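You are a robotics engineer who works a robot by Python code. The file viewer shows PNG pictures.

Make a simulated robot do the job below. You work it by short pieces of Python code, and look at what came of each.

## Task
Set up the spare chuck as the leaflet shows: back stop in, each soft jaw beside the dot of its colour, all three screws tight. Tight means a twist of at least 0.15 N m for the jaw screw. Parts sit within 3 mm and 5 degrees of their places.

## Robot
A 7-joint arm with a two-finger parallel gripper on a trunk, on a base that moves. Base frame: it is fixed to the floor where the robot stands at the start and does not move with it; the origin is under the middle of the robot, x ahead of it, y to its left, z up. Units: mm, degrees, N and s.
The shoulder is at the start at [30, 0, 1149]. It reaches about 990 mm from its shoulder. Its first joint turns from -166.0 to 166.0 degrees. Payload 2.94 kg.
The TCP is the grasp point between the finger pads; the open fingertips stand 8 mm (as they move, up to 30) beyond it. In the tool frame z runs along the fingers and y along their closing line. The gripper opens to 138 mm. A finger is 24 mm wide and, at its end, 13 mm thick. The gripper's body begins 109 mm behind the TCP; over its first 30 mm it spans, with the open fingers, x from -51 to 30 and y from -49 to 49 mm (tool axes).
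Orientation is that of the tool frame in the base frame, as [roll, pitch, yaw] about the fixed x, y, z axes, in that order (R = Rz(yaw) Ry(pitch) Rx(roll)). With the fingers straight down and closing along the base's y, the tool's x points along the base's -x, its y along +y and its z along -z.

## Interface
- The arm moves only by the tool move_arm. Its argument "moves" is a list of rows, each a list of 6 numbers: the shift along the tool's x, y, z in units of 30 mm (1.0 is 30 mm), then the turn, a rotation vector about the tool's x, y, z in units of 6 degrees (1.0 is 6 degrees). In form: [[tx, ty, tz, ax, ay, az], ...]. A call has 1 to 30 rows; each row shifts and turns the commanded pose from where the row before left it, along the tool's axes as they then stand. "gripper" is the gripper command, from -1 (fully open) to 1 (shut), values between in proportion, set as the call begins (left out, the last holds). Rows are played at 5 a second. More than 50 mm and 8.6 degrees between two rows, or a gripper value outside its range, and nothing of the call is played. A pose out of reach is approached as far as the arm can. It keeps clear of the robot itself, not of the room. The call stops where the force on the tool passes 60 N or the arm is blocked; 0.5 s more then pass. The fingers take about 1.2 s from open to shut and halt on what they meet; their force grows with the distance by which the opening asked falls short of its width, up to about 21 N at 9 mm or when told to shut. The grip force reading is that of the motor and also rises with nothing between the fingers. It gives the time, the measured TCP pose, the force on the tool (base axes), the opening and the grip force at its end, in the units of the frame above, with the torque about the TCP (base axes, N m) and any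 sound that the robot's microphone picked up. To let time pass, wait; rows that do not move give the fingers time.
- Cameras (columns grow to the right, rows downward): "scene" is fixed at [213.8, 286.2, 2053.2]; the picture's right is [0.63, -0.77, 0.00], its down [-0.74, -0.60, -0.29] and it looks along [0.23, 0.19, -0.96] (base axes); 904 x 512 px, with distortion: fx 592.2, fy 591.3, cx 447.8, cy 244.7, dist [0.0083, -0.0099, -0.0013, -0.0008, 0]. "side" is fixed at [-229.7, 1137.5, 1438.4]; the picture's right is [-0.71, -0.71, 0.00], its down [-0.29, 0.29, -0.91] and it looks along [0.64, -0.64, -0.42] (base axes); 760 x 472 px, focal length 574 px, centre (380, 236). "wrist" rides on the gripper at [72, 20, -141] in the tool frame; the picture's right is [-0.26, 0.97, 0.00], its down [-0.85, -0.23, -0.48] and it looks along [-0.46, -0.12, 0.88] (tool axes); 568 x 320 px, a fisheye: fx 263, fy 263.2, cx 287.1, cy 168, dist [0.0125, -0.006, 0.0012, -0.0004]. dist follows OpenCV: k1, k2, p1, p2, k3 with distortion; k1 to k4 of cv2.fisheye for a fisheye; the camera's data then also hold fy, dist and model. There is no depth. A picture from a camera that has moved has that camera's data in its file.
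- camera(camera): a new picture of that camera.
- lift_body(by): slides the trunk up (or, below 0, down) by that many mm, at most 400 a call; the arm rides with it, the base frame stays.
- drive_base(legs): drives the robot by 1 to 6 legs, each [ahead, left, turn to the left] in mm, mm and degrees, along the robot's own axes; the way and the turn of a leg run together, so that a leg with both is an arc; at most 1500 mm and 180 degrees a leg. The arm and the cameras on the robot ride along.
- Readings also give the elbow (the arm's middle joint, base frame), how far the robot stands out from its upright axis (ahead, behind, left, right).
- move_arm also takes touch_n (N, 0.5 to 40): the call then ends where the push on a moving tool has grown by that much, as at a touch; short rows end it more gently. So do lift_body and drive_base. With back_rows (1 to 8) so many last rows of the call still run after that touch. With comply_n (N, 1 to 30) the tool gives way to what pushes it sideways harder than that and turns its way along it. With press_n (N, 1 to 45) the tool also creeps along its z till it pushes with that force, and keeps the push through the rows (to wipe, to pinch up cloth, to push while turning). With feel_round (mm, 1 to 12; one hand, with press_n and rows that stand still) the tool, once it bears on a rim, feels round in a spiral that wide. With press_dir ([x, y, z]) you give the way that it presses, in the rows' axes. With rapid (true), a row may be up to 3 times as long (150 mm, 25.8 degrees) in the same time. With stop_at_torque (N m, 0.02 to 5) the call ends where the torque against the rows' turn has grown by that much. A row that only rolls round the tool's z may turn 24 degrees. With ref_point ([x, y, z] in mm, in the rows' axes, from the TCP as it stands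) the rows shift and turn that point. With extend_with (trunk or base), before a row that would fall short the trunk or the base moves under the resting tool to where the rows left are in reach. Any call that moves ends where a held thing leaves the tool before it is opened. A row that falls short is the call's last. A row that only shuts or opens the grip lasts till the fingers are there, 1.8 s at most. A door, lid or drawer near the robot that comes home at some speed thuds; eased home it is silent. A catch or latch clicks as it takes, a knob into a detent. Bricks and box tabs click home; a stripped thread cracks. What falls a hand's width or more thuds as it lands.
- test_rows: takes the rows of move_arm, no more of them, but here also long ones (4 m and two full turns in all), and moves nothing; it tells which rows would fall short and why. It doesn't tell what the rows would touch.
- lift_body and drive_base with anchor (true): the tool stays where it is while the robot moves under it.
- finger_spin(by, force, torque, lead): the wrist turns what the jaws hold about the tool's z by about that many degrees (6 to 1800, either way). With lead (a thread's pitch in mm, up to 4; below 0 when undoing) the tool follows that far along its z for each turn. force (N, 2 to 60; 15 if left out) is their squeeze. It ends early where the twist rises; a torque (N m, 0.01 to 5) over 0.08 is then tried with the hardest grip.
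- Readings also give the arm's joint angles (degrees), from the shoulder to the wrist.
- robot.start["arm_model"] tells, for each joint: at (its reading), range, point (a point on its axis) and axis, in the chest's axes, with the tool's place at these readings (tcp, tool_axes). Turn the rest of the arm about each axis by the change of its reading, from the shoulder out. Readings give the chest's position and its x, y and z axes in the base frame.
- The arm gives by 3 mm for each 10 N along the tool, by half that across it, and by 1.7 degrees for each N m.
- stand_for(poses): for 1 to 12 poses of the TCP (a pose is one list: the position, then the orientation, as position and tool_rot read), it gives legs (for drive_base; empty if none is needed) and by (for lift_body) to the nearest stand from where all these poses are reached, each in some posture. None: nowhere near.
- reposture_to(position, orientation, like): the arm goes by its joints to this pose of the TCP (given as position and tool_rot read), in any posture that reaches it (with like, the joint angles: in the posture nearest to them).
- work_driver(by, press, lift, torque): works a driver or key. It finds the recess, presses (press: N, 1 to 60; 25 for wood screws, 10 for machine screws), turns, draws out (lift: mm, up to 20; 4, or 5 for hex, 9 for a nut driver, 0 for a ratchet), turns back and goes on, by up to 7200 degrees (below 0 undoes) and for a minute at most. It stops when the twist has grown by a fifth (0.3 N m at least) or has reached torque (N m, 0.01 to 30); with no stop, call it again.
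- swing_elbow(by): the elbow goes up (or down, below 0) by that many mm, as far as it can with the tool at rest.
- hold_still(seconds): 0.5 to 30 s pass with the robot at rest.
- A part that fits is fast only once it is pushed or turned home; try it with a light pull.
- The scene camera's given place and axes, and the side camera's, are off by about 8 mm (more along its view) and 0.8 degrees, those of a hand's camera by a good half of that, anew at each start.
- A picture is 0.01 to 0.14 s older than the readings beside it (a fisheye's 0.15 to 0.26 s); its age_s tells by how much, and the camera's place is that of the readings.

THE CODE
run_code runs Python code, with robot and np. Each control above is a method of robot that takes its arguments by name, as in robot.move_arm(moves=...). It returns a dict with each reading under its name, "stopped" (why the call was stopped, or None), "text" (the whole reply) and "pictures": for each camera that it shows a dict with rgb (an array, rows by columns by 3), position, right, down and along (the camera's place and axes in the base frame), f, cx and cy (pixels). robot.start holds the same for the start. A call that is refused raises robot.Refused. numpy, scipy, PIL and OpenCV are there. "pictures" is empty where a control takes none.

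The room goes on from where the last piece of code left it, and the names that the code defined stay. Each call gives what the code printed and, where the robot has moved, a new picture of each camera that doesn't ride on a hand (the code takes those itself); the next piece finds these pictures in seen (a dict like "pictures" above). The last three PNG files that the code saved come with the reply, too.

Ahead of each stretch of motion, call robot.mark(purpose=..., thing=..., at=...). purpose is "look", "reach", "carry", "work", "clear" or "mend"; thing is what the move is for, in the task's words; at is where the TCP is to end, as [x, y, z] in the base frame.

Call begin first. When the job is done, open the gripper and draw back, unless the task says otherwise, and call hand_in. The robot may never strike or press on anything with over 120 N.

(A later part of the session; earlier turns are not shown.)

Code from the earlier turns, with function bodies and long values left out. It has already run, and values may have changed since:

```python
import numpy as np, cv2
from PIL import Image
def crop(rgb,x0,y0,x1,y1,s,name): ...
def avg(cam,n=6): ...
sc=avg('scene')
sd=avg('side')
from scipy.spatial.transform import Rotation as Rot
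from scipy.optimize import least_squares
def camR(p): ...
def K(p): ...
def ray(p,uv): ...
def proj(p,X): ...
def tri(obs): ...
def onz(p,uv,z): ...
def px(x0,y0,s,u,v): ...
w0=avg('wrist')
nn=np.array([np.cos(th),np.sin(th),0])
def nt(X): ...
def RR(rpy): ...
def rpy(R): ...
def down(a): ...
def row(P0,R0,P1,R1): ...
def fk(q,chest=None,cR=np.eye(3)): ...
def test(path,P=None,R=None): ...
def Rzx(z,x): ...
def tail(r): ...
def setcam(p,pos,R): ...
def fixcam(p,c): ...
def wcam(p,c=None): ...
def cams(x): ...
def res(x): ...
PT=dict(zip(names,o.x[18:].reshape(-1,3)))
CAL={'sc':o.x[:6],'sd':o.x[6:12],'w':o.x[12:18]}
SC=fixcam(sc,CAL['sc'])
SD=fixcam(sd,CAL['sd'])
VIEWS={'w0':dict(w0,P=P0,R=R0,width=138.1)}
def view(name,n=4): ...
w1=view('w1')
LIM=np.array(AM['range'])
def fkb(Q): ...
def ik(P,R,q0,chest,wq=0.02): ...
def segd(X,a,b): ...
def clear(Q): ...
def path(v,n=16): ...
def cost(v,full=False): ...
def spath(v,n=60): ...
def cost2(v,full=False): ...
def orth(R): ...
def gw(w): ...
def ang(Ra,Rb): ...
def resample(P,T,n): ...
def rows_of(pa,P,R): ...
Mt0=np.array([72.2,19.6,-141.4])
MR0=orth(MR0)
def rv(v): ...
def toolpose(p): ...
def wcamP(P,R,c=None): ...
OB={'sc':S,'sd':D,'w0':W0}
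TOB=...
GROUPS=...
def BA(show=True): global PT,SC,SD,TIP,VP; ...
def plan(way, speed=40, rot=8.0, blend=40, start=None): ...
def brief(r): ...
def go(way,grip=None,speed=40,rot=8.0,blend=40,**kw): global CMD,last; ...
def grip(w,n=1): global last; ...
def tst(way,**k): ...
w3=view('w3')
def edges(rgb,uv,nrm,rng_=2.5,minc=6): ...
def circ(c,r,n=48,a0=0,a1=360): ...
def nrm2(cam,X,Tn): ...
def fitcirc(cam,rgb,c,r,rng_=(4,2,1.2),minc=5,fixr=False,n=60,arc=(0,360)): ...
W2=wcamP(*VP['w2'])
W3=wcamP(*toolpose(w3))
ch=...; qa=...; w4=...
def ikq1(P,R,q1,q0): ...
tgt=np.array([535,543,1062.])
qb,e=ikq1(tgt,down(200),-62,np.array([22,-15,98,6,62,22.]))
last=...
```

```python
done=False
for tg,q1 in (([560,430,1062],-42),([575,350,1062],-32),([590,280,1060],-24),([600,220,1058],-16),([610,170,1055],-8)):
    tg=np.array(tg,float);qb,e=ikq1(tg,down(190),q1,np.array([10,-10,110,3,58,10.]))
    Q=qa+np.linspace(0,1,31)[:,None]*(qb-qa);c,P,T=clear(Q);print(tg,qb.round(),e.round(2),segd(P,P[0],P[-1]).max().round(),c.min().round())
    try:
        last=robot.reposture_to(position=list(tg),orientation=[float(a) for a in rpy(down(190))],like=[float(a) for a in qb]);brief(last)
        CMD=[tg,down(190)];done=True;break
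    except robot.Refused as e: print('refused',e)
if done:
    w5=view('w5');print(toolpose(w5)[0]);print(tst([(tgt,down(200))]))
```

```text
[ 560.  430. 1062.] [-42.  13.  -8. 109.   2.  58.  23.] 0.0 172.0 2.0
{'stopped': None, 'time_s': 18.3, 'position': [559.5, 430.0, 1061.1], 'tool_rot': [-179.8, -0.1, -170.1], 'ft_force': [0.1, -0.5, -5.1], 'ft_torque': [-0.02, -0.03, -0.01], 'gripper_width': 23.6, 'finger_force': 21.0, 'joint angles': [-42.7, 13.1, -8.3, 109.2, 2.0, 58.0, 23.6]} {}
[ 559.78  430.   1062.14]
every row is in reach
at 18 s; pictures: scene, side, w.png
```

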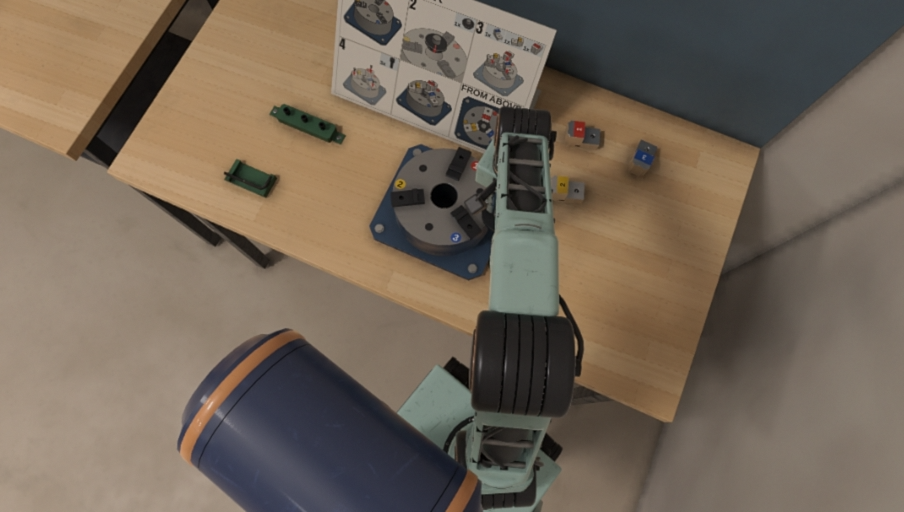

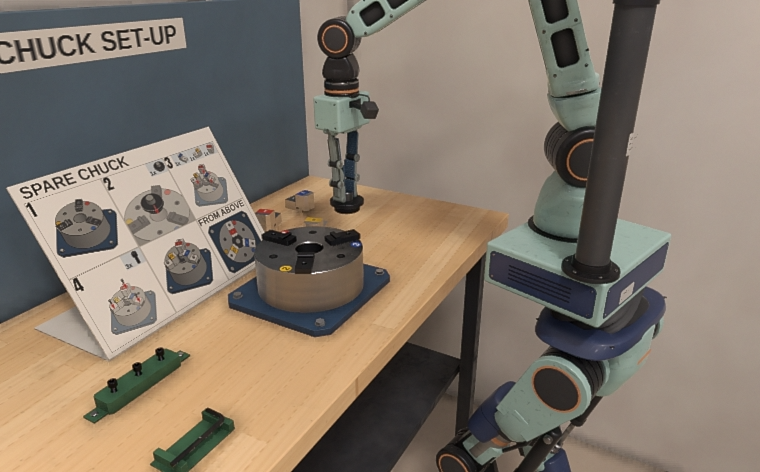

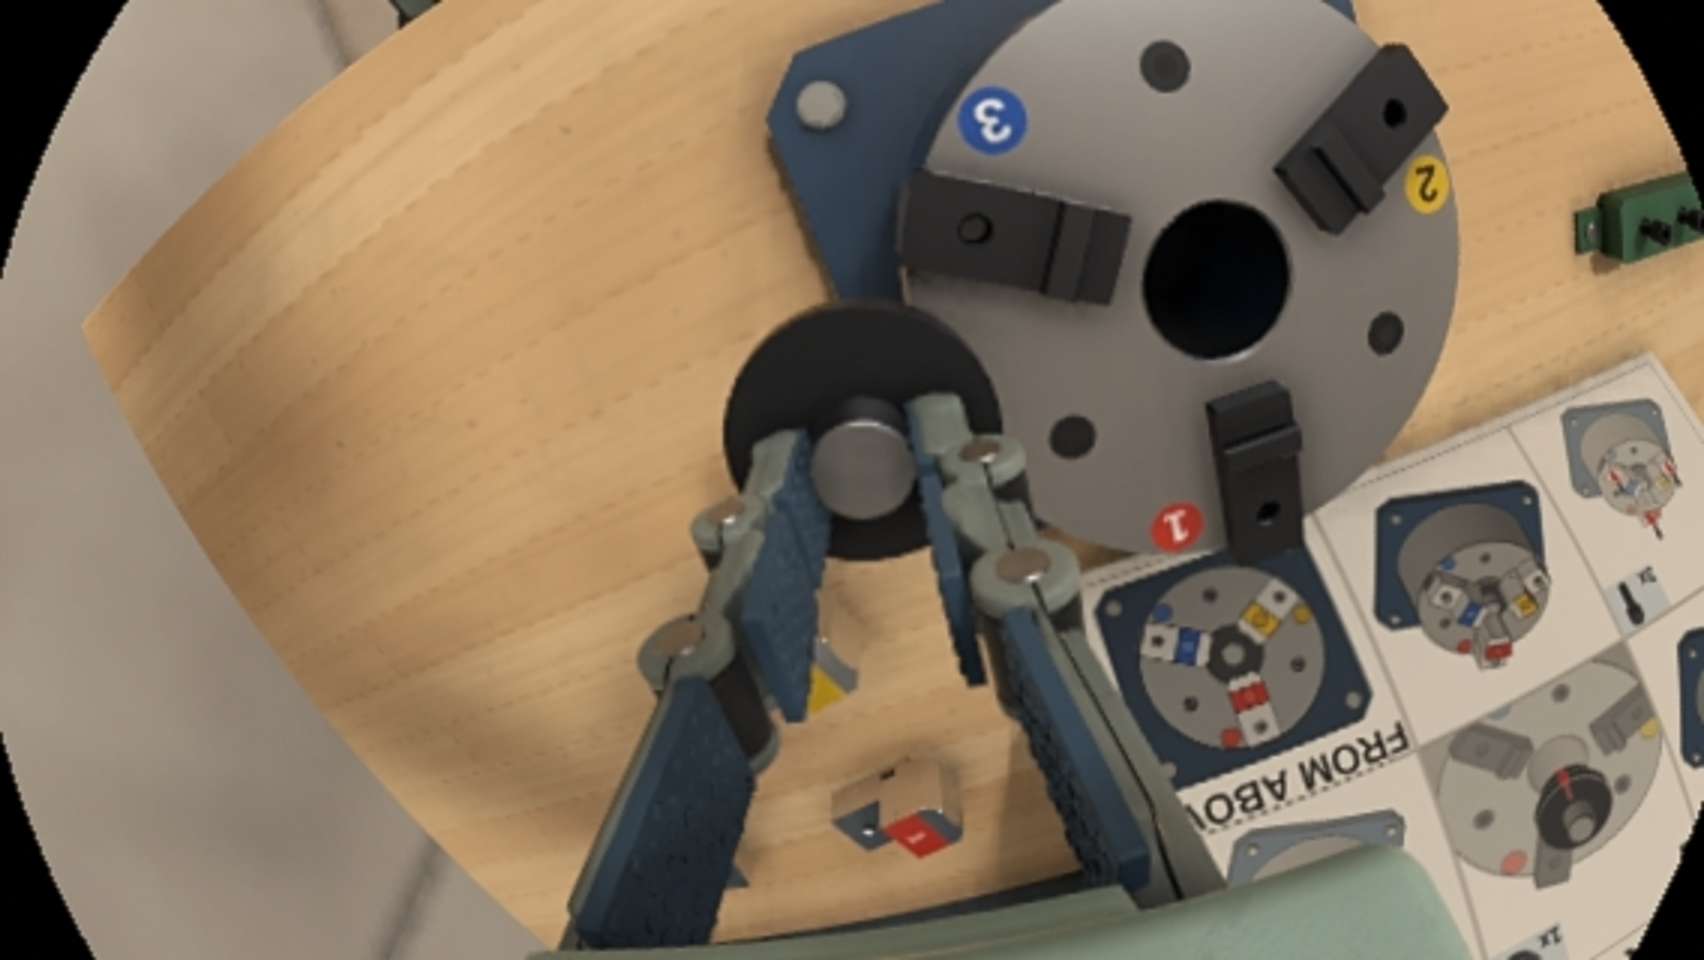

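```python
W5=wcamP(*toolpose(w5));OB['w5']={}
for k,r in {'A':7.3,'B':7.3,'C':7.3,'d1':10,'d2':10,'d3':10,'bore':24,'h1':4,'h2':4,'h3':4}.items():
    f=fitcirc(W5,w5['rgb'],PT[k],r,minc=3);print(k,f,PT[k]);OB['w5'][k]=proj(W5,f[0])
print(fitcirc(W5,w5['rgb'],PT['bore'],100))
OB['w5'].update({'cR':px(0,0,3,81,326),'bnr':px(0,0,3,821,106),'j1':px(0,0,3,917,837),'r2':px(0,0,3,1592,229),'s3':px(0,0,3,1663,234)})
# refine the round marks in the other views too
for v,cam,rgb in (('sc',SC,sc['rgb']),('sd',SD,sd['rgb']),('w1',wcamP(*VP['w1']),w1['rgb']),('w0',wcamP(*VP['w0']),w0['rgb'])):
    for k,r in {'A':7.3,'B':7.3,'C':7.3,'d1':10,'d2':10,'d3':10}.items():
        if k in OB[v] and not(v=='sd' and k=='d1'):
            f=fitcirc(cam,rgb,onz(cam,OB[v][k],PT[k][2]),r,rng_=(1,.8),minc=2,fixr=True);d=proj(cam,f[0])-OB[v][k]
            if np.abs(d).max()<.5: OB[v][k]=OB[v][k]+d
OB['w2']['knob']=proj(W2,[613.09,101.44,916]);OB['w3']={'knob':proj(W3,[614.01,101.33,916]),'cR':px(0,0,3,243,191),'j2':px(0,0,3,1676,574),'j1':px(0,0,3,1652,751),'j2h':px(0,0,3,1587,601),'j1h':px(0,0,3,1581,767)}
OB['w4']={'cR':px(0,0,3,382,159),'j2':px(0,0,3,1451,491),'j1':px(0,0,3,1472,664),'j3':px(0,0,3,1256,771),'j2h':px(0,0,3,1379,513),'j1h':px(0,0,3,1412,674),'bfr':px(0,0,3,1554,316)}
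BA()
crop(np.clip(255*(w5['rgb']/255.)**.6,0,255),290,0,500,200,6,'a.png')
```

```text
A (array([553.84, 611.39, 972.9 ]), np.float64(7.88), 60, 0.13) [554.31 611.54 972.9 ]
B (array([586.06, 495.08, 972.9 ]), np.float64(7.75), 60, 0.07) [587.   494.68 972.9 ]
C (array([469.48, 525.11, 972.86]), np.float64(7.82), 60, 0.06) [469.58 525.14 972.86]
d1 (array([623.59, 535.07, 973.16]), np.float64(9.82), 50, 0.08) [624.3  534.65 973.16]
d2 (array([502.15, 621.42, 972.84]), np.float64(7.28), 32, 0.19) [500.82 623.94 972.84]
d3 (array([485.29, 472.86, 972.84]), np.float64(9.77), 60, 0.06) [485.71 472.66 972.84]
bore (array([535.67, 543.13, 972.75]), np.float64(25.85), 55, 0.16) [536.21 543.55 972.75]
h1 (array([602.5 , 560.58, 983.12]), np.float64(15.81), 23, 0.28) [616.63 565.88 983.12]
h2 (array([478.21, 600.57, 983.18]), np.float64(4.63), 51, 0.12) [477.82 601.35 983.18]
h3 (array([514.45, 463.94, 983.08]), np.float64(3.8), 45, 0.11) [516.21 464.75 983.08]
(array([536.5 , 543.79, 972.75]), np.float64(99.06), 26, 0.17)
[[  2.29  -6.82 -13.96  -0.6    0.34  -0.41]
 [ -3.36  -8.84  -3.16  -0.18   0.04   0.13]
 [  4.75   1.2   -0.17  -0.01  -0.15  -0.1 ]
 [ -0.01   0.68   0.11   0.05  -0.09  -0.06]
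 [ -0.39  -0.76   0.09  -0.05   0.02   0.07]
 [  0.11   0.08  -0.29   0.04   0.16   0.03]
 [ -1.39   0.27   0.15  -0.01   0.01  -0.02]
 [  0.72  -0.03  -0.55  -0.01  -0.06   0.1 ]
 [  0.51  -0.11   0.55   0.01   0.02  -0.08]] sig w [0.47 0.45 1.15 0.1  0.1  0.11] rms 1.6900501783523278 {50: np.float64(29.05925370488565), 138: np.float64(7.787781333874229)}
sc 0.27 [('h3', np.float64(1.1))]
sd 0.27 []
w0 0.47 [('knob', np.float64(1.1))]
w1 0.41 [('r1', np.float64(1.2)), ('s1', np.float64(0.9))]
w2 0.26 []
w5 0.92 [('h1', np.float64(10.3))]
w3 0.13 []
w4 0.32 []
A [554.22 612.13 972.17] [697.65 441.76] [1.   0.83 1.44]
B [586.89 495.22 972.14] [697.89 320.37] [0.93 0.69 1.44]
C [469.52 525.32 972.15] [592.83 380.74] [0.83 0.71 1.43]
bfl [597.42 667.57 899.36] [754.09 483.64] [1.33 0.97 1.52]
bfr [652.91 469.72 899.31] [754.69 278.15] [1.09 1.01 1.49]
bnl [420.16 617.79 899.06] [569.98 483.04] [1.08 0.94 1.49]
bnr [476.14 420.23 899.12] [571.13 277.71] [0.89 0.76 1.48]
bore [536.13 543.75 971.95] [661.94 380.7 ] [0.91 0.75 1.5 ]
cB [1081.69  111.97  876.64] [1072.28 -181.17] [2.18 1.45 1.66]
cL [ 152.28 1144.26  876.71] [ 452.53 1061.95] [1.83 2.6  1.67]
cR [488.3  -55.5  876.81] [ 455.71 -183.97] [0.92 1.   1.61]
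d1 [624.26 535.37 972.59] [744.62 349.08] [1.07 0.77 1.5 ]
d2 [501.86 623.51 971.55] [650.23 466.71] [1.04 0.9  1.48]
d3 [485.52 472.82 972.07] [594.22 325.87] [0.79 0.65 1.4 ]
h1 [615.89 565.7  981.99] [744.66 380.54] [1.33 0.92 1.46]
h2 [478.07 601.64 982.2 ] [621.47 452.  ] [0.91 0.86 1.44]
h3 [515.22 464.19 982.19] [620.53 309.62] [0.86 0.7  1.43]
j1 [844.58 432.77 925.04] [929.52 191.32] [1.25 0.87 1.46]
j1h [863.53 405.51 902.16] [940.5  159.99] [1.48 1.08 1.58]
j2 [722.16 385.44 924.95] [798.9  178.43] [1.   0.79 1.42]
j2h [741.37 358.34 901.98] [810.17 147.19] [1.14 0.91 1.55]
j3 [878.6  292.21 925.22] [924.74  46.78] [1.4  0.89 1.48]
j3h [913.69 298.79 901.9 ] [960.3   43.75] [1.59 1.09 1.59]
knob [612.95 101.48 915.41] [617.78 -66.01] [0.93 0.63 1.77]
kshort [362.06 865.31 898.77] [580.14 737.08] [1.4  1.28 1.79]
ktip [306.37 943.82 899.21] [547.45 827.62] [1.42 1.38 1.81]
lBL [587.41 907.75 885.35] [808.63 717.76] [1.65 1.26 1.92]
lBR [707.53 504.31 884.11] [816.57 296.89] [1.69 1.82 2.17]
lTL [ 731.67  950.8  1145.33] [959.15 720.69] [2.83 1.39 2.05]
lTR [ 849.2   547.26 1146.35] [964.57 300.42] [1.49 1.08 1.7 ]
r1 [477.83 971.8  885.8 ] [720.15 808.76] [1.63 1.36 1.81]
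r2 [519.85 823.   886.22] [720.88 654.14] [1.37 1.16 1.76]
s1 [488.61 937.24 915.42] [721.31 772.58] [1.53 1.29 1.76]
s2 [500.36 896.65 915.44] [721.78 730.33] [1.47 1.24 1.75]
s3 [511.65 856.49 915.46] [721.93 688.61] [1.35 1.21 1.72]
at 18 s; pictures: a.png
```

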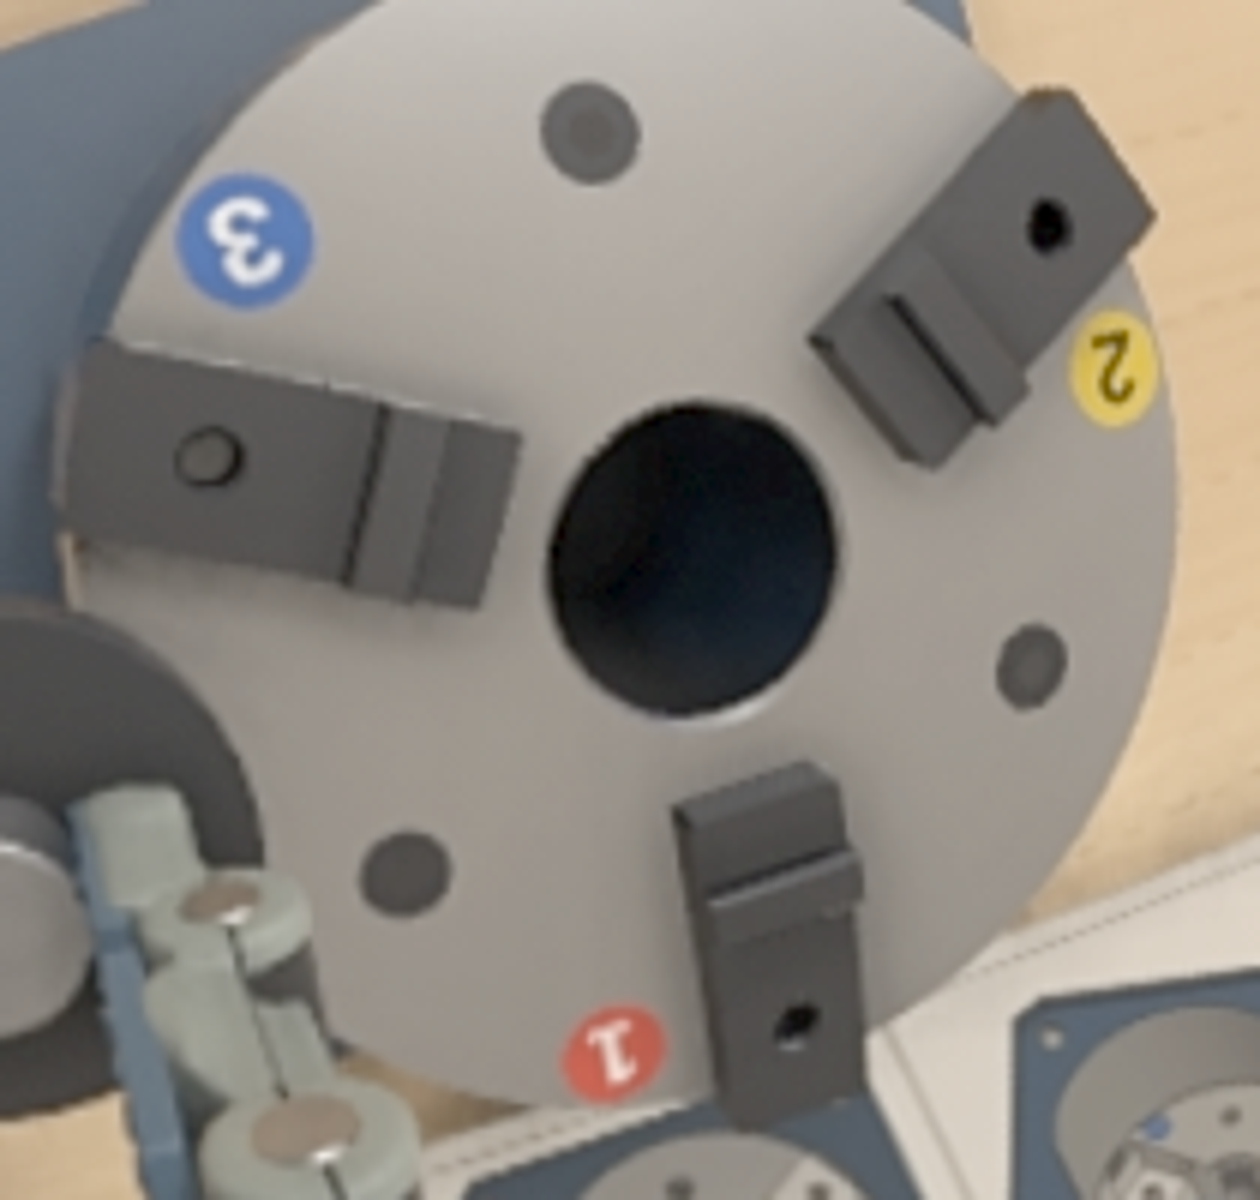

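```python
OB['w5'].update({k:px(290,0,6,*v) for k,v in {'h1':(797,1024),'h2':(1049,226),'h3':(210,457),'d2':(1114,369)}.items()})
BA(False);print({k:PT[k] for k in('bore','h1','h2','h3','A','B','C','d1','d2','d3')})
def fitmodel(obs,model,x0,sig,rngs=(3,2,1.2,1.0),minc=3,fs=.3,draw=None):
    # obs: list of (cam,rgb); model(x,i)->(X,T) edge samples; sig: prior sigmas about x0
    x=np.array(x0,float);sig=np.array(sig,float)
    for g in rngs:
        E=[]
        for i,(cam,rgb) in enumerate(obs):
            uv,nr=nrm2(cam,*model(x,i));e,ok=edges(rgb,uv,nr,g,minc);E.append((e,nr,ok))
        def f(y):
            r=[(((proj(obs[i][0],model(y,i)[0])-e)*nr).sum(1)[ok])/fs for i,(e,nr,ok) in enumerate(E)]
            r=np.concatenate(r);r=np.sign(r)*np.sqrt(np.log1p(r*r));return np.r_[r,(y-x0)/sig]
        o=least_squares(f,x);x=o.x
    r=np.sqrt(np.expm1(o.fun[:-len(x)]**2))*fs
    sg=np.sqrt(np.diag(np.linalg.inv(o.jac.T@o.jac)))
    print('fit',x,'sg',sg,'n',len(r),'med',np.median(r).round(2),'inl',(r<.5).mean().round(2))
    if draw:
        for i,nm in enumerate(draw):
            if nm: overlay(obs[i][0],obs[i][1],model(x,i)[0],nm)
    return x
def overlay(cam,rgb,X,name,pad=14,gam=.7):
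    uv=proj(cam,X);x0,y0=np.maximum(uv.min(0)-pad,0).astype(int);x1,y1=np.minimum(uv.max(0)+pad,rgb.shape[1::-1]).astype(int);s=int(max(2,min(14,1100/max(x1-x0,y1-y0))))
    im=np.array(Image.fromarray((255*(rgb/255.)**gam).astype(np.uint8)).crop((x0,y0,x1,y1)).resize(((x1-x0)*s,(y1-y0)*s),Image.BICUBIC))
    for u,v in uv: cv2.circle(im,(int(round((u+.5-x0)*s-.5)),int(round((v+.5-y0)*s-.5))),1,(0,255,0),-1)
    Image.fromarray(im).save(name);print(name,'origin',x0,y0,'scale',s)
def cat(L): return np.vstack([a for a,b in L]),np.vstack([b for a,b in L])
def xf(M,t,R): return M[0]@R.T+t,M[1]@R.T
FL=np.diag([1.,-1,-1])   # upright object axes in the tool frame
WT=wcamP(np.zeros(3),np.eye(3))
def stopm(x,i):
    M=cat([circ([0,0,0],12,40),circ([0,0,-x[5]],34,50,-75,62),circ([0,0,-x[5]],34,12,150,185)])
    return xf(M,x[:3],FL@rv([x[3],x[4],0]))
a=fitmodel([(WT,w3['rgb'])],stopm,[1.5,-1,15.5,0,0,18.5],[5,5,5,.1,.1,3],draw=['a.png'])
b=fitmodel([(WT,w5['rgb'])],stopm,[2.5,0,15.5,0,-3,a[5]],[5,5,5,.5,5,.01],draw=['b.png'],rngs=(2,1.2,1))
b2=fitmodel([(WT,w4['rgb'])],stopm,[2.5,0,15.5,0,-3,a[5]],[5,5,5,.5,5,.01],draw=['c.png'],rngs=(2,1.2,1))
```

```text
[[  1.73  -6.38 -14.24  -0.6    0.37  -0.42]
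 [ -3.58  -9.08  -3.3   -0.17   0.03   0.11]
 [  4.72   1.25  -0.1   -0.02  -0.17  -0.1 ]
 [ -0.     0.66   0.15   0.05  -0.09  -0.06]
 [ -0.4   -0.61   0.11  -0.04   0.02   0.06]
 [  0.12   0.1   -0.25   0.04   0.15   0.03]
 [ -1.36   0.26   0.19  -0.02   0.01  -0.02]
 [  0.73  -0.02  -0.52  -0.01  -0.06   0.1 ]
 [  0.48  -0.2    0.3    0.01   0.02  -0.06]] sig w [0.47 0.44 1.15 0.1  0.1  0.11] rms 0.7054984753726109 {50: np.float64(29.021123610393374), 138: np.float64(7.776052011582289)}
sc 0.24 []
sd 0.25 []
w0 0.47 [('knob', np.float64(1.1))]
w1 0.4 [('h2', np.float64(0.9)), ('r1', np.float64(1.2)), ('s1', np.float64(0.9))]
w2 0.26 []
w5 0.2 []
w3 0.13 []
w4 0.31 []
{'bore': array([536.13, 543.59, 971.81]), 'h1': array([615.84, 566.34, 982.27]), 'h2': array([477.87, 601.28, 982.2 ]), 'h3': array([515.72, 464.55, 982.25]), 'A': array([554.2 , 611.93, 972.14]), 'B': array([586.79, 495.09, 972.17]), 'C': array([469.55, 525.16, 972.16]), 'd1': array([624.17, 535.22, 972.53]), 'd2': array([500.67, 624.13, 972.09]), 'd3': array([485.52, 472.71, 972.09])}
fit [ 0.99 -1.24 17.21 -0.    0.06 16.49] sg [0.08 0.05 0.19 0.1  0.1  0.19] n 102 med 0.18 inl 0.96
a.png origin 226 89 scale 9
fit [ 3.03  0.44 16.26  0.16  0.37 16.49] sg [0.11 0.08 0.25 0.3  0.18 0.01] n 82 med 0.22 inl 0.73
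b.png origin 227 86 scale 9
fit [ 2.96  0.39 16.37  0.11  0.42 16.49] sg [0.1  0.08 0.25 0.31 0.18 0.01] n 80 med 0.22 inl 0.78
c.png origin 227 86 scale 9
at 18 s; pictures: a.png, b.png, c.png
```

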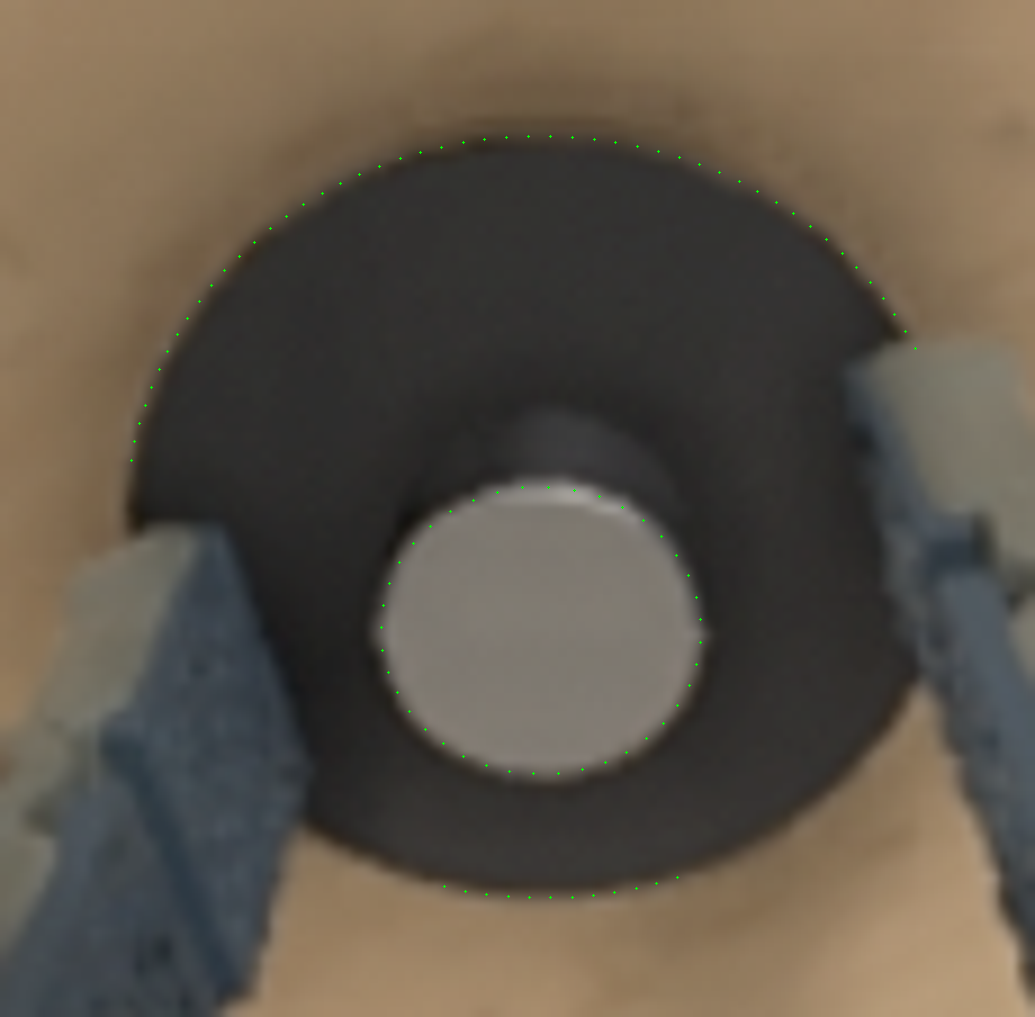

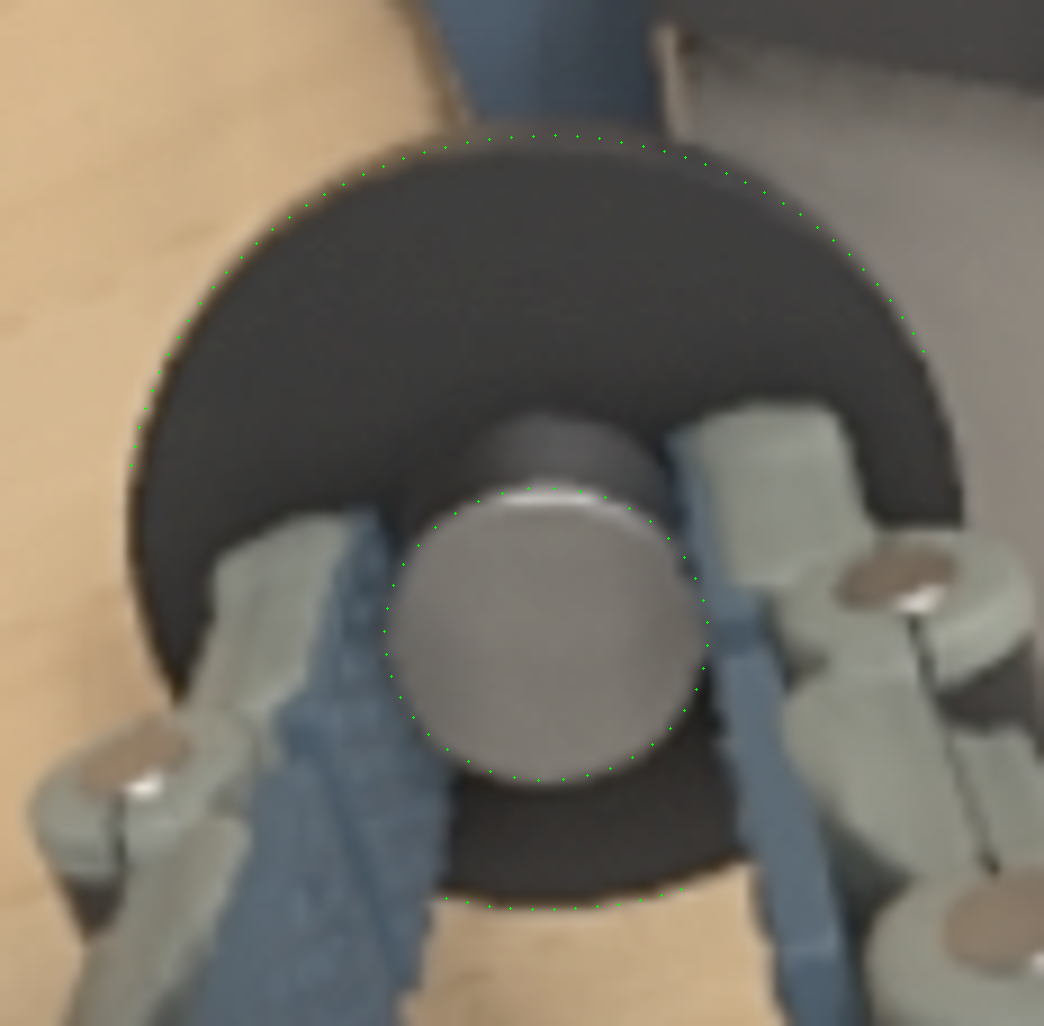

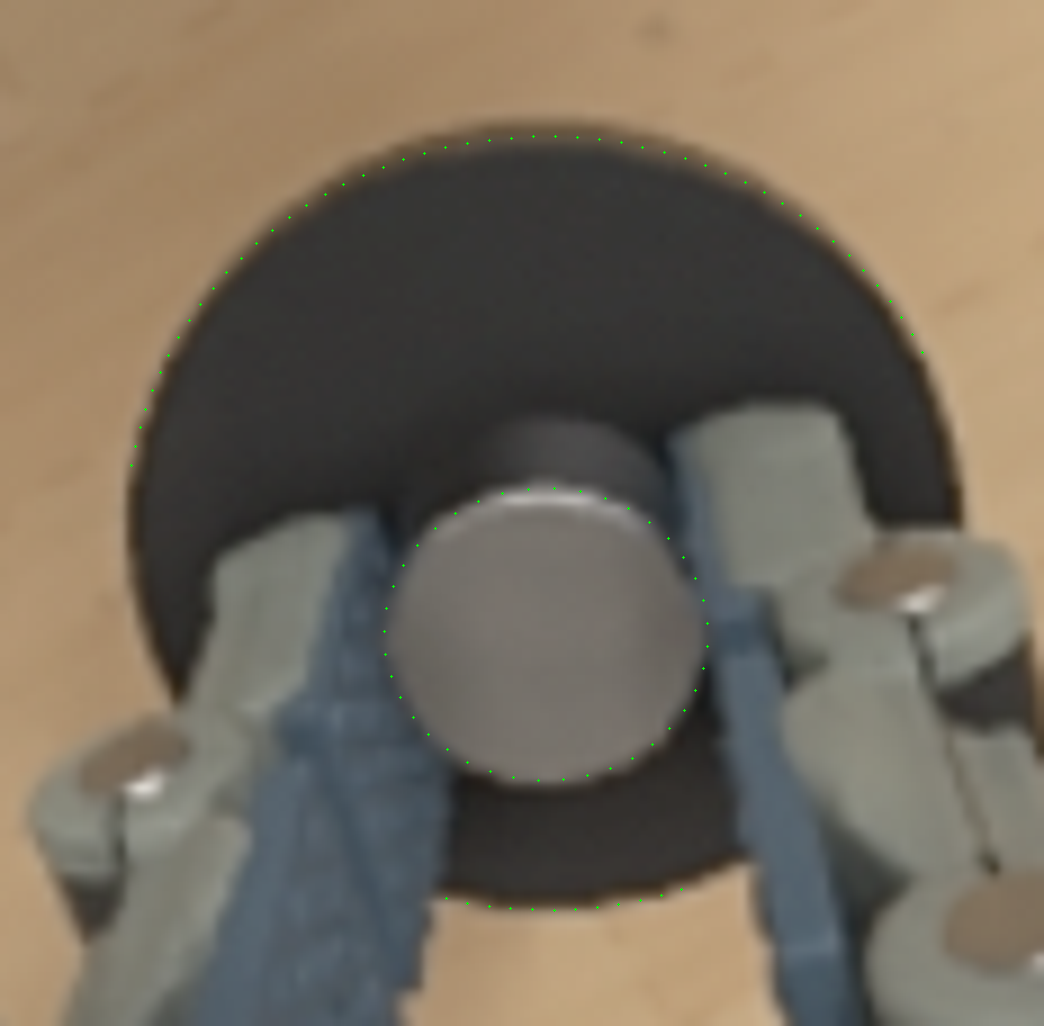

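```python
CC=np.mean([PT[k] for k in('A','B','C','d1','d2','d3')],0)
pol=lambda k:(np.hypot(*(PT[k]-CC)[:2]),np.degrees(np.arctan2(*(PT[k]-CC)[1::-1])))
print(CC,{k:np.round(pol(k),2) for k in('A','B','C','d1','d2','d3','h1','h2','h3')})
CA=15.6;RD=np.mean([pol(k)[0] for k in('d1','d2','d3')]);AD=np.mean([(pol(k)[1]-CA+60)%120-60 for k in('d1','d2','d3')]);print(RD,AD)
def u2(a): a=np.radians(a);return np.array([np.cos(a),np.sin(a),0])
MARK={'A':(CC+70*u2(CA+60),7.85),'C':(CC+70*u2(CA+180),7.85),'B':(CC+70*u2(CA+300),7.85)}
MARK.update({'d%d'%(i+1):(CC+RD*u2(CA+AD+120*i),9.85) for i in range(3)})
def pnp(name,skip=(),store=True,zs=.6):
    p=VIEWS[name];P,R=toolpose(p);cam=wcamP(P,R);ob={}
    for k,(c,r) in MARK.items():
        if k in skip: continue
        uv=proj(cam,c)
        if not(8<uv[0]<560 and 8<uv[1]<312): continue
        best=None
        for d in ([0,0,0],[1.3,0,0],[-1.3,0,0],[0,1.3,0],[0,-1.3,0]):
            try: f=fitcirc(cam,p['rgb'],c+d,r,rng_=(1.8,1.2,1),minc=3,fixr=True,n=40)
            except Exception: continue
            if best is None or f[2]>best[2]: best=f
            if best[2]>=39: break
        if best and best[2]>=30: ob[k]=proj(cam,best[0])
    X=np.array([MARK[k][0] for k in ob]);U=np.array(list(ob.values()))
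    o=least_squares(lambda x:np.r_[((proj(wcamP(P+x[:3],R@rv(x[3:])),X)-U)/.12).ravel(),x/np.array([1,1,zs,.12,.12,.12])],np.zeros(6))
    print('pnp',list(ob),'corr',o.x,'res px',np.abs(o.fun[:-6]).max().round(2)*.12,'TCP',P+o.x[:3])
    if store: OB.setdefault(name,{}).update(ob)
    return P+o.x[:3],R@rv(o.x[3:])
Rb=down(200);off=np.array([2.9,.4,0]);Pb=CC-Rb@off
robot.mark(purpose='carry',thing='back stop',at=[Pb[0],Pb[1],1012])
go([([Pb[0],Pb[1],1058],Rb),([Pb[0],Pb[1],1031],Rb)],speed=30,blend=20)
w6=view('w6');P,R=pnp('w6');print('spigot err',P+R@np.array([2.9,.4,52.5])-CC)
```

```text
[536.82 544.04 972.2 ] {'A': array([70.08, 75.64]), 'B': array([ 69.95, -44.41]), 'C': array([  69.87, -164.32]), 'd1': array([87.79, -5.77]), 'd2': array([ 87.87, 114.29]), 'd3': array([  87.85, -125.72]), 'h1': array([82.11, 15.76]), 'h2': array([ 82.16, 135.84]), 'h3': array([  82.24, -104.86])}
87.83802329694475 -21.33262227690306
{'stopped': None, 'time_s': 19.9, 'position': [539.9, 545.8, 1031.8], 'tool_rot': [-179.9, 0.1, -160.1], 'ft_force': [-0.1, -0.3, -4.5], 'ft_torque': [0.07, 0.02, 0.01], 'gripper_width': 23.6, 'finger_force': 20.3, 'joint angles': [-49.7, 23.8, -2.3, 99.0, 1.0, 57.1, 27.0]} {"joints allow a turn about the tool's z of": [190.0, -250.0]}
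rows 6 err [0.22 1.14 0.8 ] 0.17
pnp ['A', 'C', 'B', 'd2', 'd3'] corr [ 0.56 -0.4   3.56  0.07 -0.07 -0.16] res px 0.1572 TCP [ 540.13  544.75 1035.36]
spigot err [ 0.62  0.02 10.65]
at 20 s; pictures: scene, side, w.png
```

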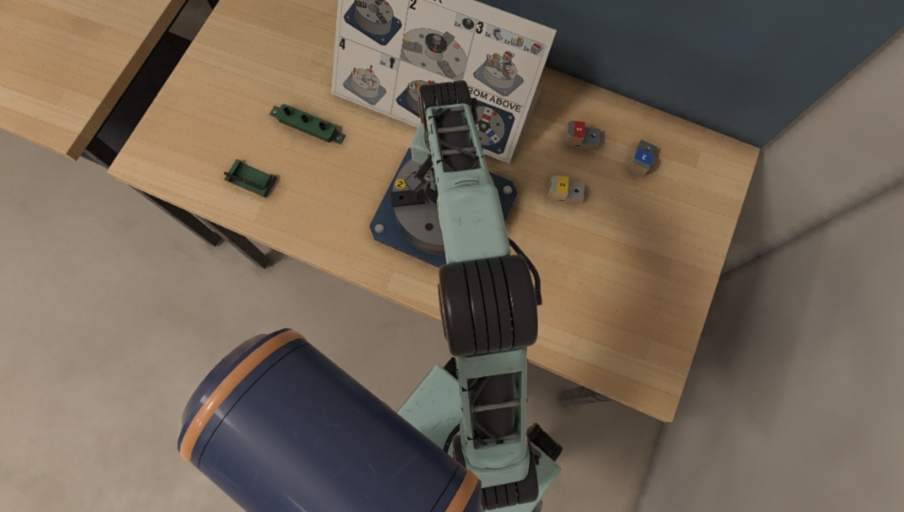

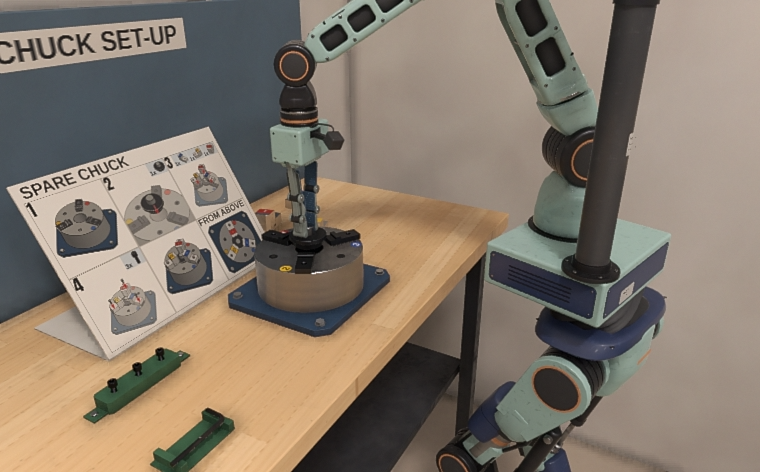

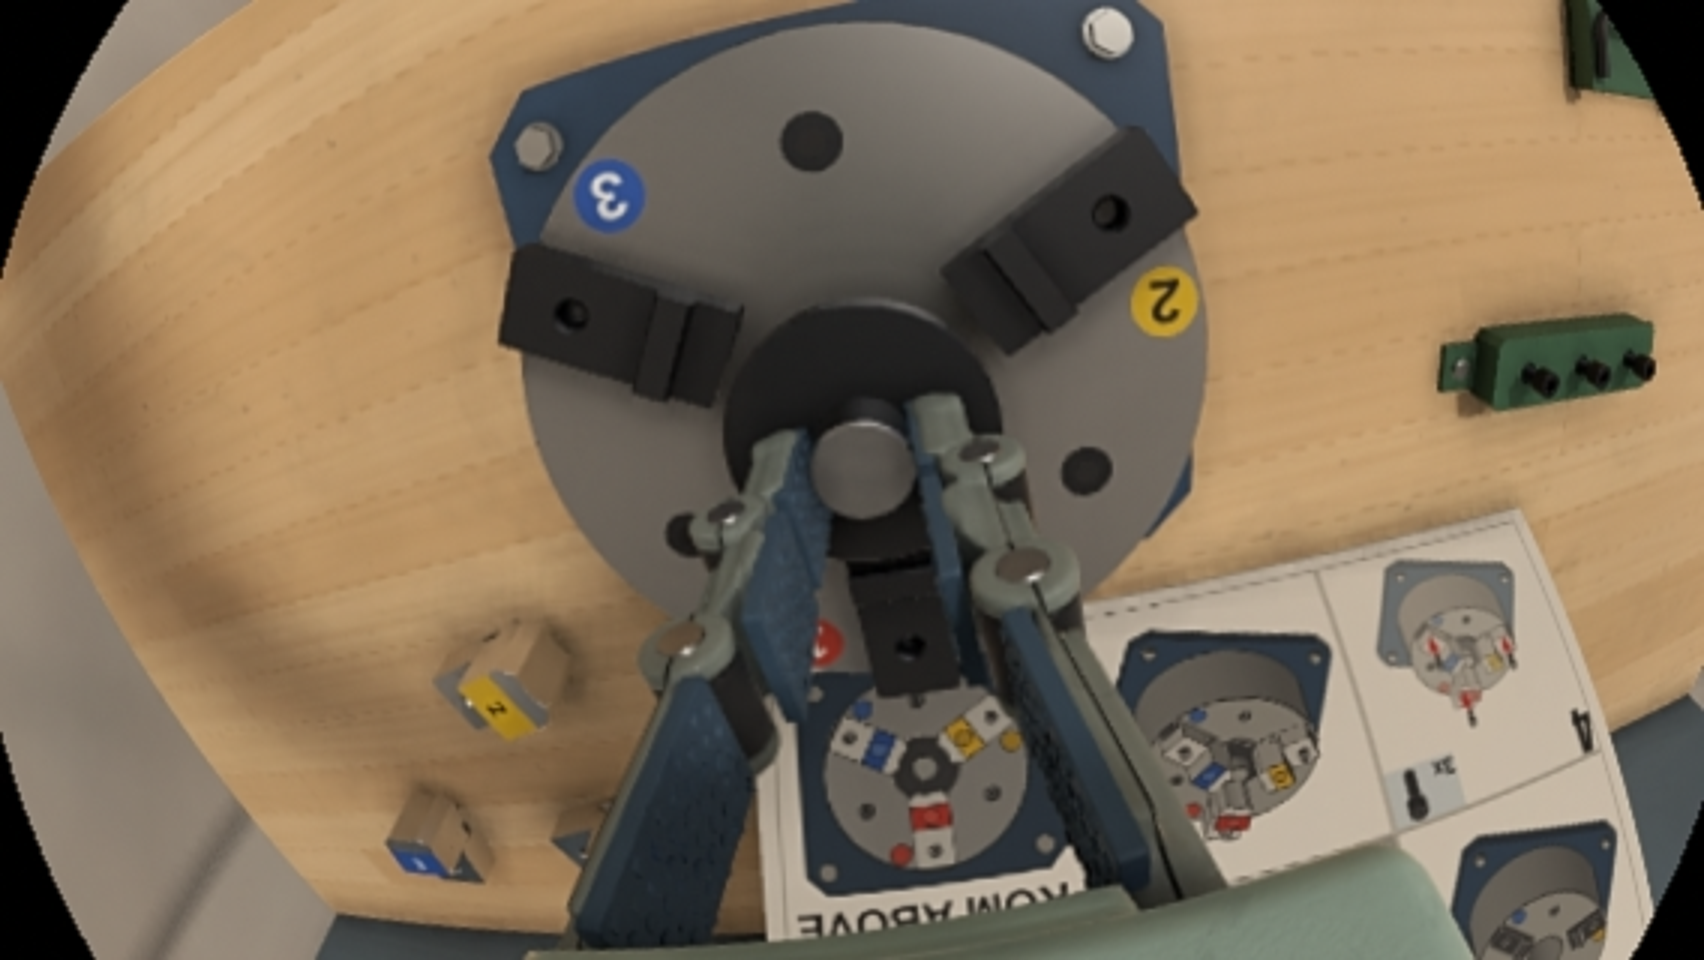

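```python
OB['w6'].pop('B',None)
OB['w6'].update({k:px(0,0,3,*v) for k,v in {'bnr':(535,146),'bnl':(1111,32),'h3':(571,314),'h2':(1111,213),'h1':(910,647),'j2':(496,708),'j3':(417,863),'r2':(1461,366),'s3':(1548,383),'s2':(1600,374),'s1':(1646,367),'lBL':(1521,509),'cB':(336,914)}.items()})
CAL['k']=np.zeros(5)
def wcamP(P,R,c=None,k=None):
    c=CAL['w'] if c is None else c;k=CAL['k'] if k is None else k
    q=setcam(w0,P+R@(Mt0+c[:3]),R@MR0@rv(c[3:]));q['f']=w0['f']*(1+k[0]/100);q['fy']=w0['fy']*(1+(k[0]+k[4])/100);q['cx']=w0['cx']+k[1];q['cy']=w0['cy']+k[2];q['dist']=w0['dist']+np.array([k[3]/100,0,0,0]);return q
GOOD={'A','B','C','d1','d2','d3'}
def BA(show=True,ks=(1,1.5,1.5,.5,.2)):
    global PT,VP,SC,SD,TIP,WT
    names=sorted(n for n in set().union(*[set(o) for o in OB.values()]) if sum(n in o for o in OB.values())>1)
    vs=[v for v in VIEWS if v in OB or any(t[1]==v for t in TOB)];tp={v:toolpose(VIEWS[v]) for v in vs};ws=sorted(set(t[4] for t in TOB))
    b=25;n0=b+6*len(vs)+len(ws)
    def un(x):
        VP={v:(tp[v][0]+x[b+6*i:b+3+6*i],tp[v][1]@rv(x[b+3+6*i:b+6+6*i])) for i,v in enumerate(vs)}
        C={'sc':fixcam(sc,x[:6]),'sd':fixcam(sd,x[6:12])};C['sc']['f']=sc['f']*(1+x[23]/100);C['sc']['fy']=sc['fy']*(1+x[23]/100);C['sd']['f']=sd['f']*(1+x[24]/100)
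        C.update({v:wcamP(*VP[v],x[12:18],x[18:23]) for v in vs})
        return VP,C,dict(zip(ws,x[n0-len(ws):n0])),x[n0:].reshape(-1,3)
    x0=np.r_[CAL['sc'],CAL['sd'],CAL['w'],CAL['k'],0,0,np.zeros(6*len(vs)),[8 if w==138 else 28 for w in ws]]
    _,C,_,_=un(x0);X0=np.array([tri([(C[c],OB[c][n]) for c in OB if n in OB[c]])[0] for n in names])
    II={c:[i for i,n in enumerate(names) if n in OB[c]] for c in OB};UV={c:np.array([OB[c][names[i]] for i in II[c]]) for c in OB}
    SG={c:np.array([.15 if names[i] in GOOD else .4 for i in II[c]])[:,None] for c in OB}
    def res(x):
        VP,C,tip,X=un(x);r=[((proj(C[c],X[II[c]])-UV[c])/SG[c]).ravel() for c in OB if II[c]]
        for c,v,uv,t,w in TOB: r.append((proj(C[c],VP[v][0]+VP[v][1]@np.r_[t,tip[w]])-uv)/0.8)
        r.append(x[:b]/np.array([6,6,6,.6,.6,.6]*2+[3,3,3,.3,.3,.3]+list(ks)+[ks[0]]*2));r.append(x[b:b+6*len(vs)]/np.tile([.7,.7,.5,.1,.1,.1],len(vs)));r.append([(tip[138]-8)/1])
        for g in GROUPS:
            z=np.array([X[names.index(n),2] for n in g if n in names]);r.append((z-z.mean())/.2)
        return np.concatenate(r)
    o=least_squares(res,np.r_[x0,X0.ravel()],loss='soft_l1',x_scale='jac')
    VP,C,TIP,X=un(o.x);PT=dict(zip(names,X));CAL.update({'sc':o.x[:6],'sd':o.x[6:12],'w':o.x[12:18],'k':o.x[18:23]});SC=C['sc'];SD=C['sd'];WT=wcamP(np.zeros(3),np.eye(3))
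    sg=np.sqrt(np.diag(np.linalg.inv(o.jac.T@o.jac)))
    print(o.x[:18].reshape(-1,6),'\nk',o.x[18:b],'sig',sg[12:b],'cost',o.cost,'rms',np.sqrt(np.mean(o.fun**2)),TIP)
    for c in OB:
        if II[c]:
            e=np.linalg.norm(proj(C[c],X[II[c]])-UV[c],axis=1);print(c,o.x[b+6*vs.index(c):][:6] if c in vs else '',round(e.mean(),2),[(names[i],float(round(k,1))) for i,k in zip(II[c],e) if k>.8])
    for i,n in enumerate(names):
        if show is True or (show and n in show): print(n,PT[n],sg[n0+3*i:n0+3*i+3])
BA(['A','B','C'],ks=(.001,.001,.001,.001,.001))
BA()
```

```text
[[  5.88  -5.38 -12.67  -0.83   0.26  -0.48]
 [ -3.63  -8.41  -4.64  -0.13   0.06  -0.02]
 [  4.34   1.29  -0.24   0.11  -0.22  -0.24]] 
k [-0. -0. -0.  0.  0.  0. -0.] sig [0.47 0.43 1.17 0.09 0.09 0.1  0.   0.   0.   0.   0.   0.   0.  ] cost 96.17181814988713 rms 0.8185180405977156 {50: np.float64(29.078080456854114), 138: np.float64(7.774400976806058)}
sc  0.28 []
sd  0.29 []
w0 [ 0.15  0.57  0.2  -0.   -0.08 -0.02] 0.51 [('cR', 1.1), ('knob', 1.4), ('r1', 0.9)]
w1 [-0.53 -0.44  0.15 -0.04  0.    0.11] 0.4 [('h2', 1.0), ('r1', 1.2), ('s1', 0.8)]
w2 [ 0.02  0.09 -0.3   0.05  0.13  0.02] 0.28 []
w5 [ 0.26 -0.03 -0.33  0.02  0.05 -0.03] 0.19 []
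w3 [-1.66  0.15  0.11 -0.01  0.   -0.03] 0.14 []
w4 [ 0.59 -0.08 -0.43 -0.01 -0.05  0.09] 0.36 []
w6 [ 0.2  -0.08  2.66  0.03  0.   -0.17] 0.32 [('lBL', 0.9)]
A [553.6  612.01 971.03] [0.72 0.59 1.35]
B [586.36 495.2  971.09] [0.69 0.52 1.34]
C [468.99 525.27 971.08] [0.61 0.51 1.34]
[[ 4.54 -7.39 -6.55 -0.8   0.23 -0.45]
 [-3.1  -8.13 -4.56 -0.14  0.09 -0.01]
 [ 4.07  1.24  0.18  0.3  -0.26 -0.25]] 
k [-0.2  -0.12 -0.86  0.18  0.08  0.59 -0.07] sig [0.73 0.46 1.26 0.19 0.22 0.1  0.3  0.95 0.72 0.21 0.15 0.5  0.44] cost 93.9688907998617 rms 0.8041161240283476 {50: np.float64(29.05824378022272), 138: np.float64(7.755695294742585)}
sc  0.27 []
sd  0.28 []
w0 [-0.05  0.4   0.23 -0.   -0.09 -0.02] 0.48 [('cR', 1.1), ('knob', 1.4), ('r1', 0.8)]
w1 [-0.39 -0.42  0.11 -0.05  0.01  0.12] 0.39 [('h2', 1.0), ('r1', 1.1)]
w2 [-0.07  0.14 -0.37  0.05  0.13  0.02] 0.26 []
w5 [ 0.38 -0.07 -0.34  0.02  0.05 -0.04] 0.18 []
w3 [-1.84  0.22  0.19 -0.02 -0.   -0.04] 0.15 []
w4 [ 0.54 -0.08 -0.5  -0.   -0.05  0.1 ] 0.37 []
w6 [ 0.39 -0.07  2.59  0.03  0.01 -0.14] 0.33 [('lBL', 0.9)]
A [553.93 612.06 970.8 ] [0.8  0.65 1.37]
B [586.63 495.2  970.85] [0.74 0.55 1.37]
C [469.3  525.29 970.83] [0.69 0.54 1.36]
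bfl [596.8  667.7  897.89] [1.23 0.93 1.47]
bfr [652.52 469.93 897.89] [1.04 1.02 1.47]
bnl [420.02 618.22 897.83] [0.93 0.78 1.46]
bnr [475.6  420.02 897.84] [0.82 0.63 1.46]
bore [535.91 543.75 970.49] [0.81 0.69 1.53]
cB [1079.76  113.34  877.23] [2.27 1.49 1.72]
cL [ 150.99 1142.84  877.23] [1.82 2.57 1.72]
cR [488.42 -56.05 877.25] [0.95 1.06 1.71]
d1 [623.98 535.43 971.14] [0.83 0.61 1.4 ]
d2 [500.45 624.37 970.79] [0.78 0.66 1.37]
d3 [485.38 472.66 970.82] [0.66 0.51 1.35]
h1 [615.29 566.19 980.92] [0.94 0.71 1.42]
h2 [477.71 601.28 980.91] [0.77 0.69 1.42]
h3 [515.65 464.73 980.9 ] [0.7  0.59 1.42]
j1 [843.7  432.83 923.9 ] [1.17 0.84 1.44]
j1h [862.68 405.66 900.91] [1.41 1.05 1.57]
j2 [721.51 385.33 923.93] [0.91 0.71 1.42]
j2h [740.85 358.51 900.89] [1.08 0.89 1.56]
j3 [877.64 292.21 924.01] [1.32 0.86 1.44]
j3h [912.85 299.21 900.87] [1.61 1.11 1.57]
knob [612.73 101.34 915.02] [0.94 0.63 1.89]
kshort [361.24 865.4  897.4 ] [1.37 1.2  1.81]
ktip [305.45 943.91 897.88] [1.39 1.31 1.86]
lBL [586.58 908.01 884.14] [1.52 1.17 1.9 ]
lBR [706.93 504.4  882.74] [1.61 1.79 2.26]
lTL [ 732.31  951.35 1142.84] [2.94 1.26 1.97]
lTR [ 849.58  547.75 1144.86] [1.48 1.06 1.76]
r1 [476.71 971.89 884.24] [1.54 1.26 1.73]
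r2 [519.18 823.09 884.33] [1.2  1.06 1.72]
s1 [487.9  937.31 913.52] [1.36 1.19 1.68]
s2 [499.43 896.75 913.54] [1.3  1.14 1.68]
s3 [511.02 856.61 913.55] [1.23 1.08 1.67]
at 20 s; pictures: none, as the robot has not moved
```

```python
CAL['k']=np.zeros(5)
last=robot.hold_still(seconds=0.5);brief(last)
w7=view('w7');print(w7['age_s'],w7['position'],w6['position']);P,R=pnp('w7',skip=('B',));pnp('w6',skip=('B',),store=False)
print({k:OB['w7'][k]-OB['w6'][k] for k in OB['w7']})
```

```text
{'stopped': None, 'time_s': 20.4, 'position': [539.8, 545.4, 1032.0], 'tool_rot': [-179.8, 0.1, -160.1], 'ft_force': [0.0, -0.7, -4.7], 'ft_torque': [0.0, -0.02, 0.01], 'gripper_width': 23.6, 'finger_force': 20.7, 'joint angles': [-49.6, 23.7, -2.3, 99.0, 1.0, 57.2, 27.0]} {'mean force': [-0.16, 0.2, -4.85]}
0.187 [ 464.4  538.1 1173.4] [ 464.5  538.3 1173.1]
pnp ['A', 'C', 'd2', 'd3'] corr [ 1.33  0.06  1.31 -0.08 -0.11  0.08] res px 0.1332 TCP [ 540.76  544.84 1033.33]
pnp ['A', 'C', 'd2', 'd3'] corr [ 1.14 -0.24  3.96 -0.1  -0.08 -0.07] res px 0.192 TCP [ 540.7   544.91 1035.76]
{'A': array([1.06, 1.04]), 'C': array([-0.27,  0.05]), 'd2': array([1.24, 0.35]), 'd3': array([-1.05,  0.46])}
at 20 s; pictures: scene, side, w.png
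```

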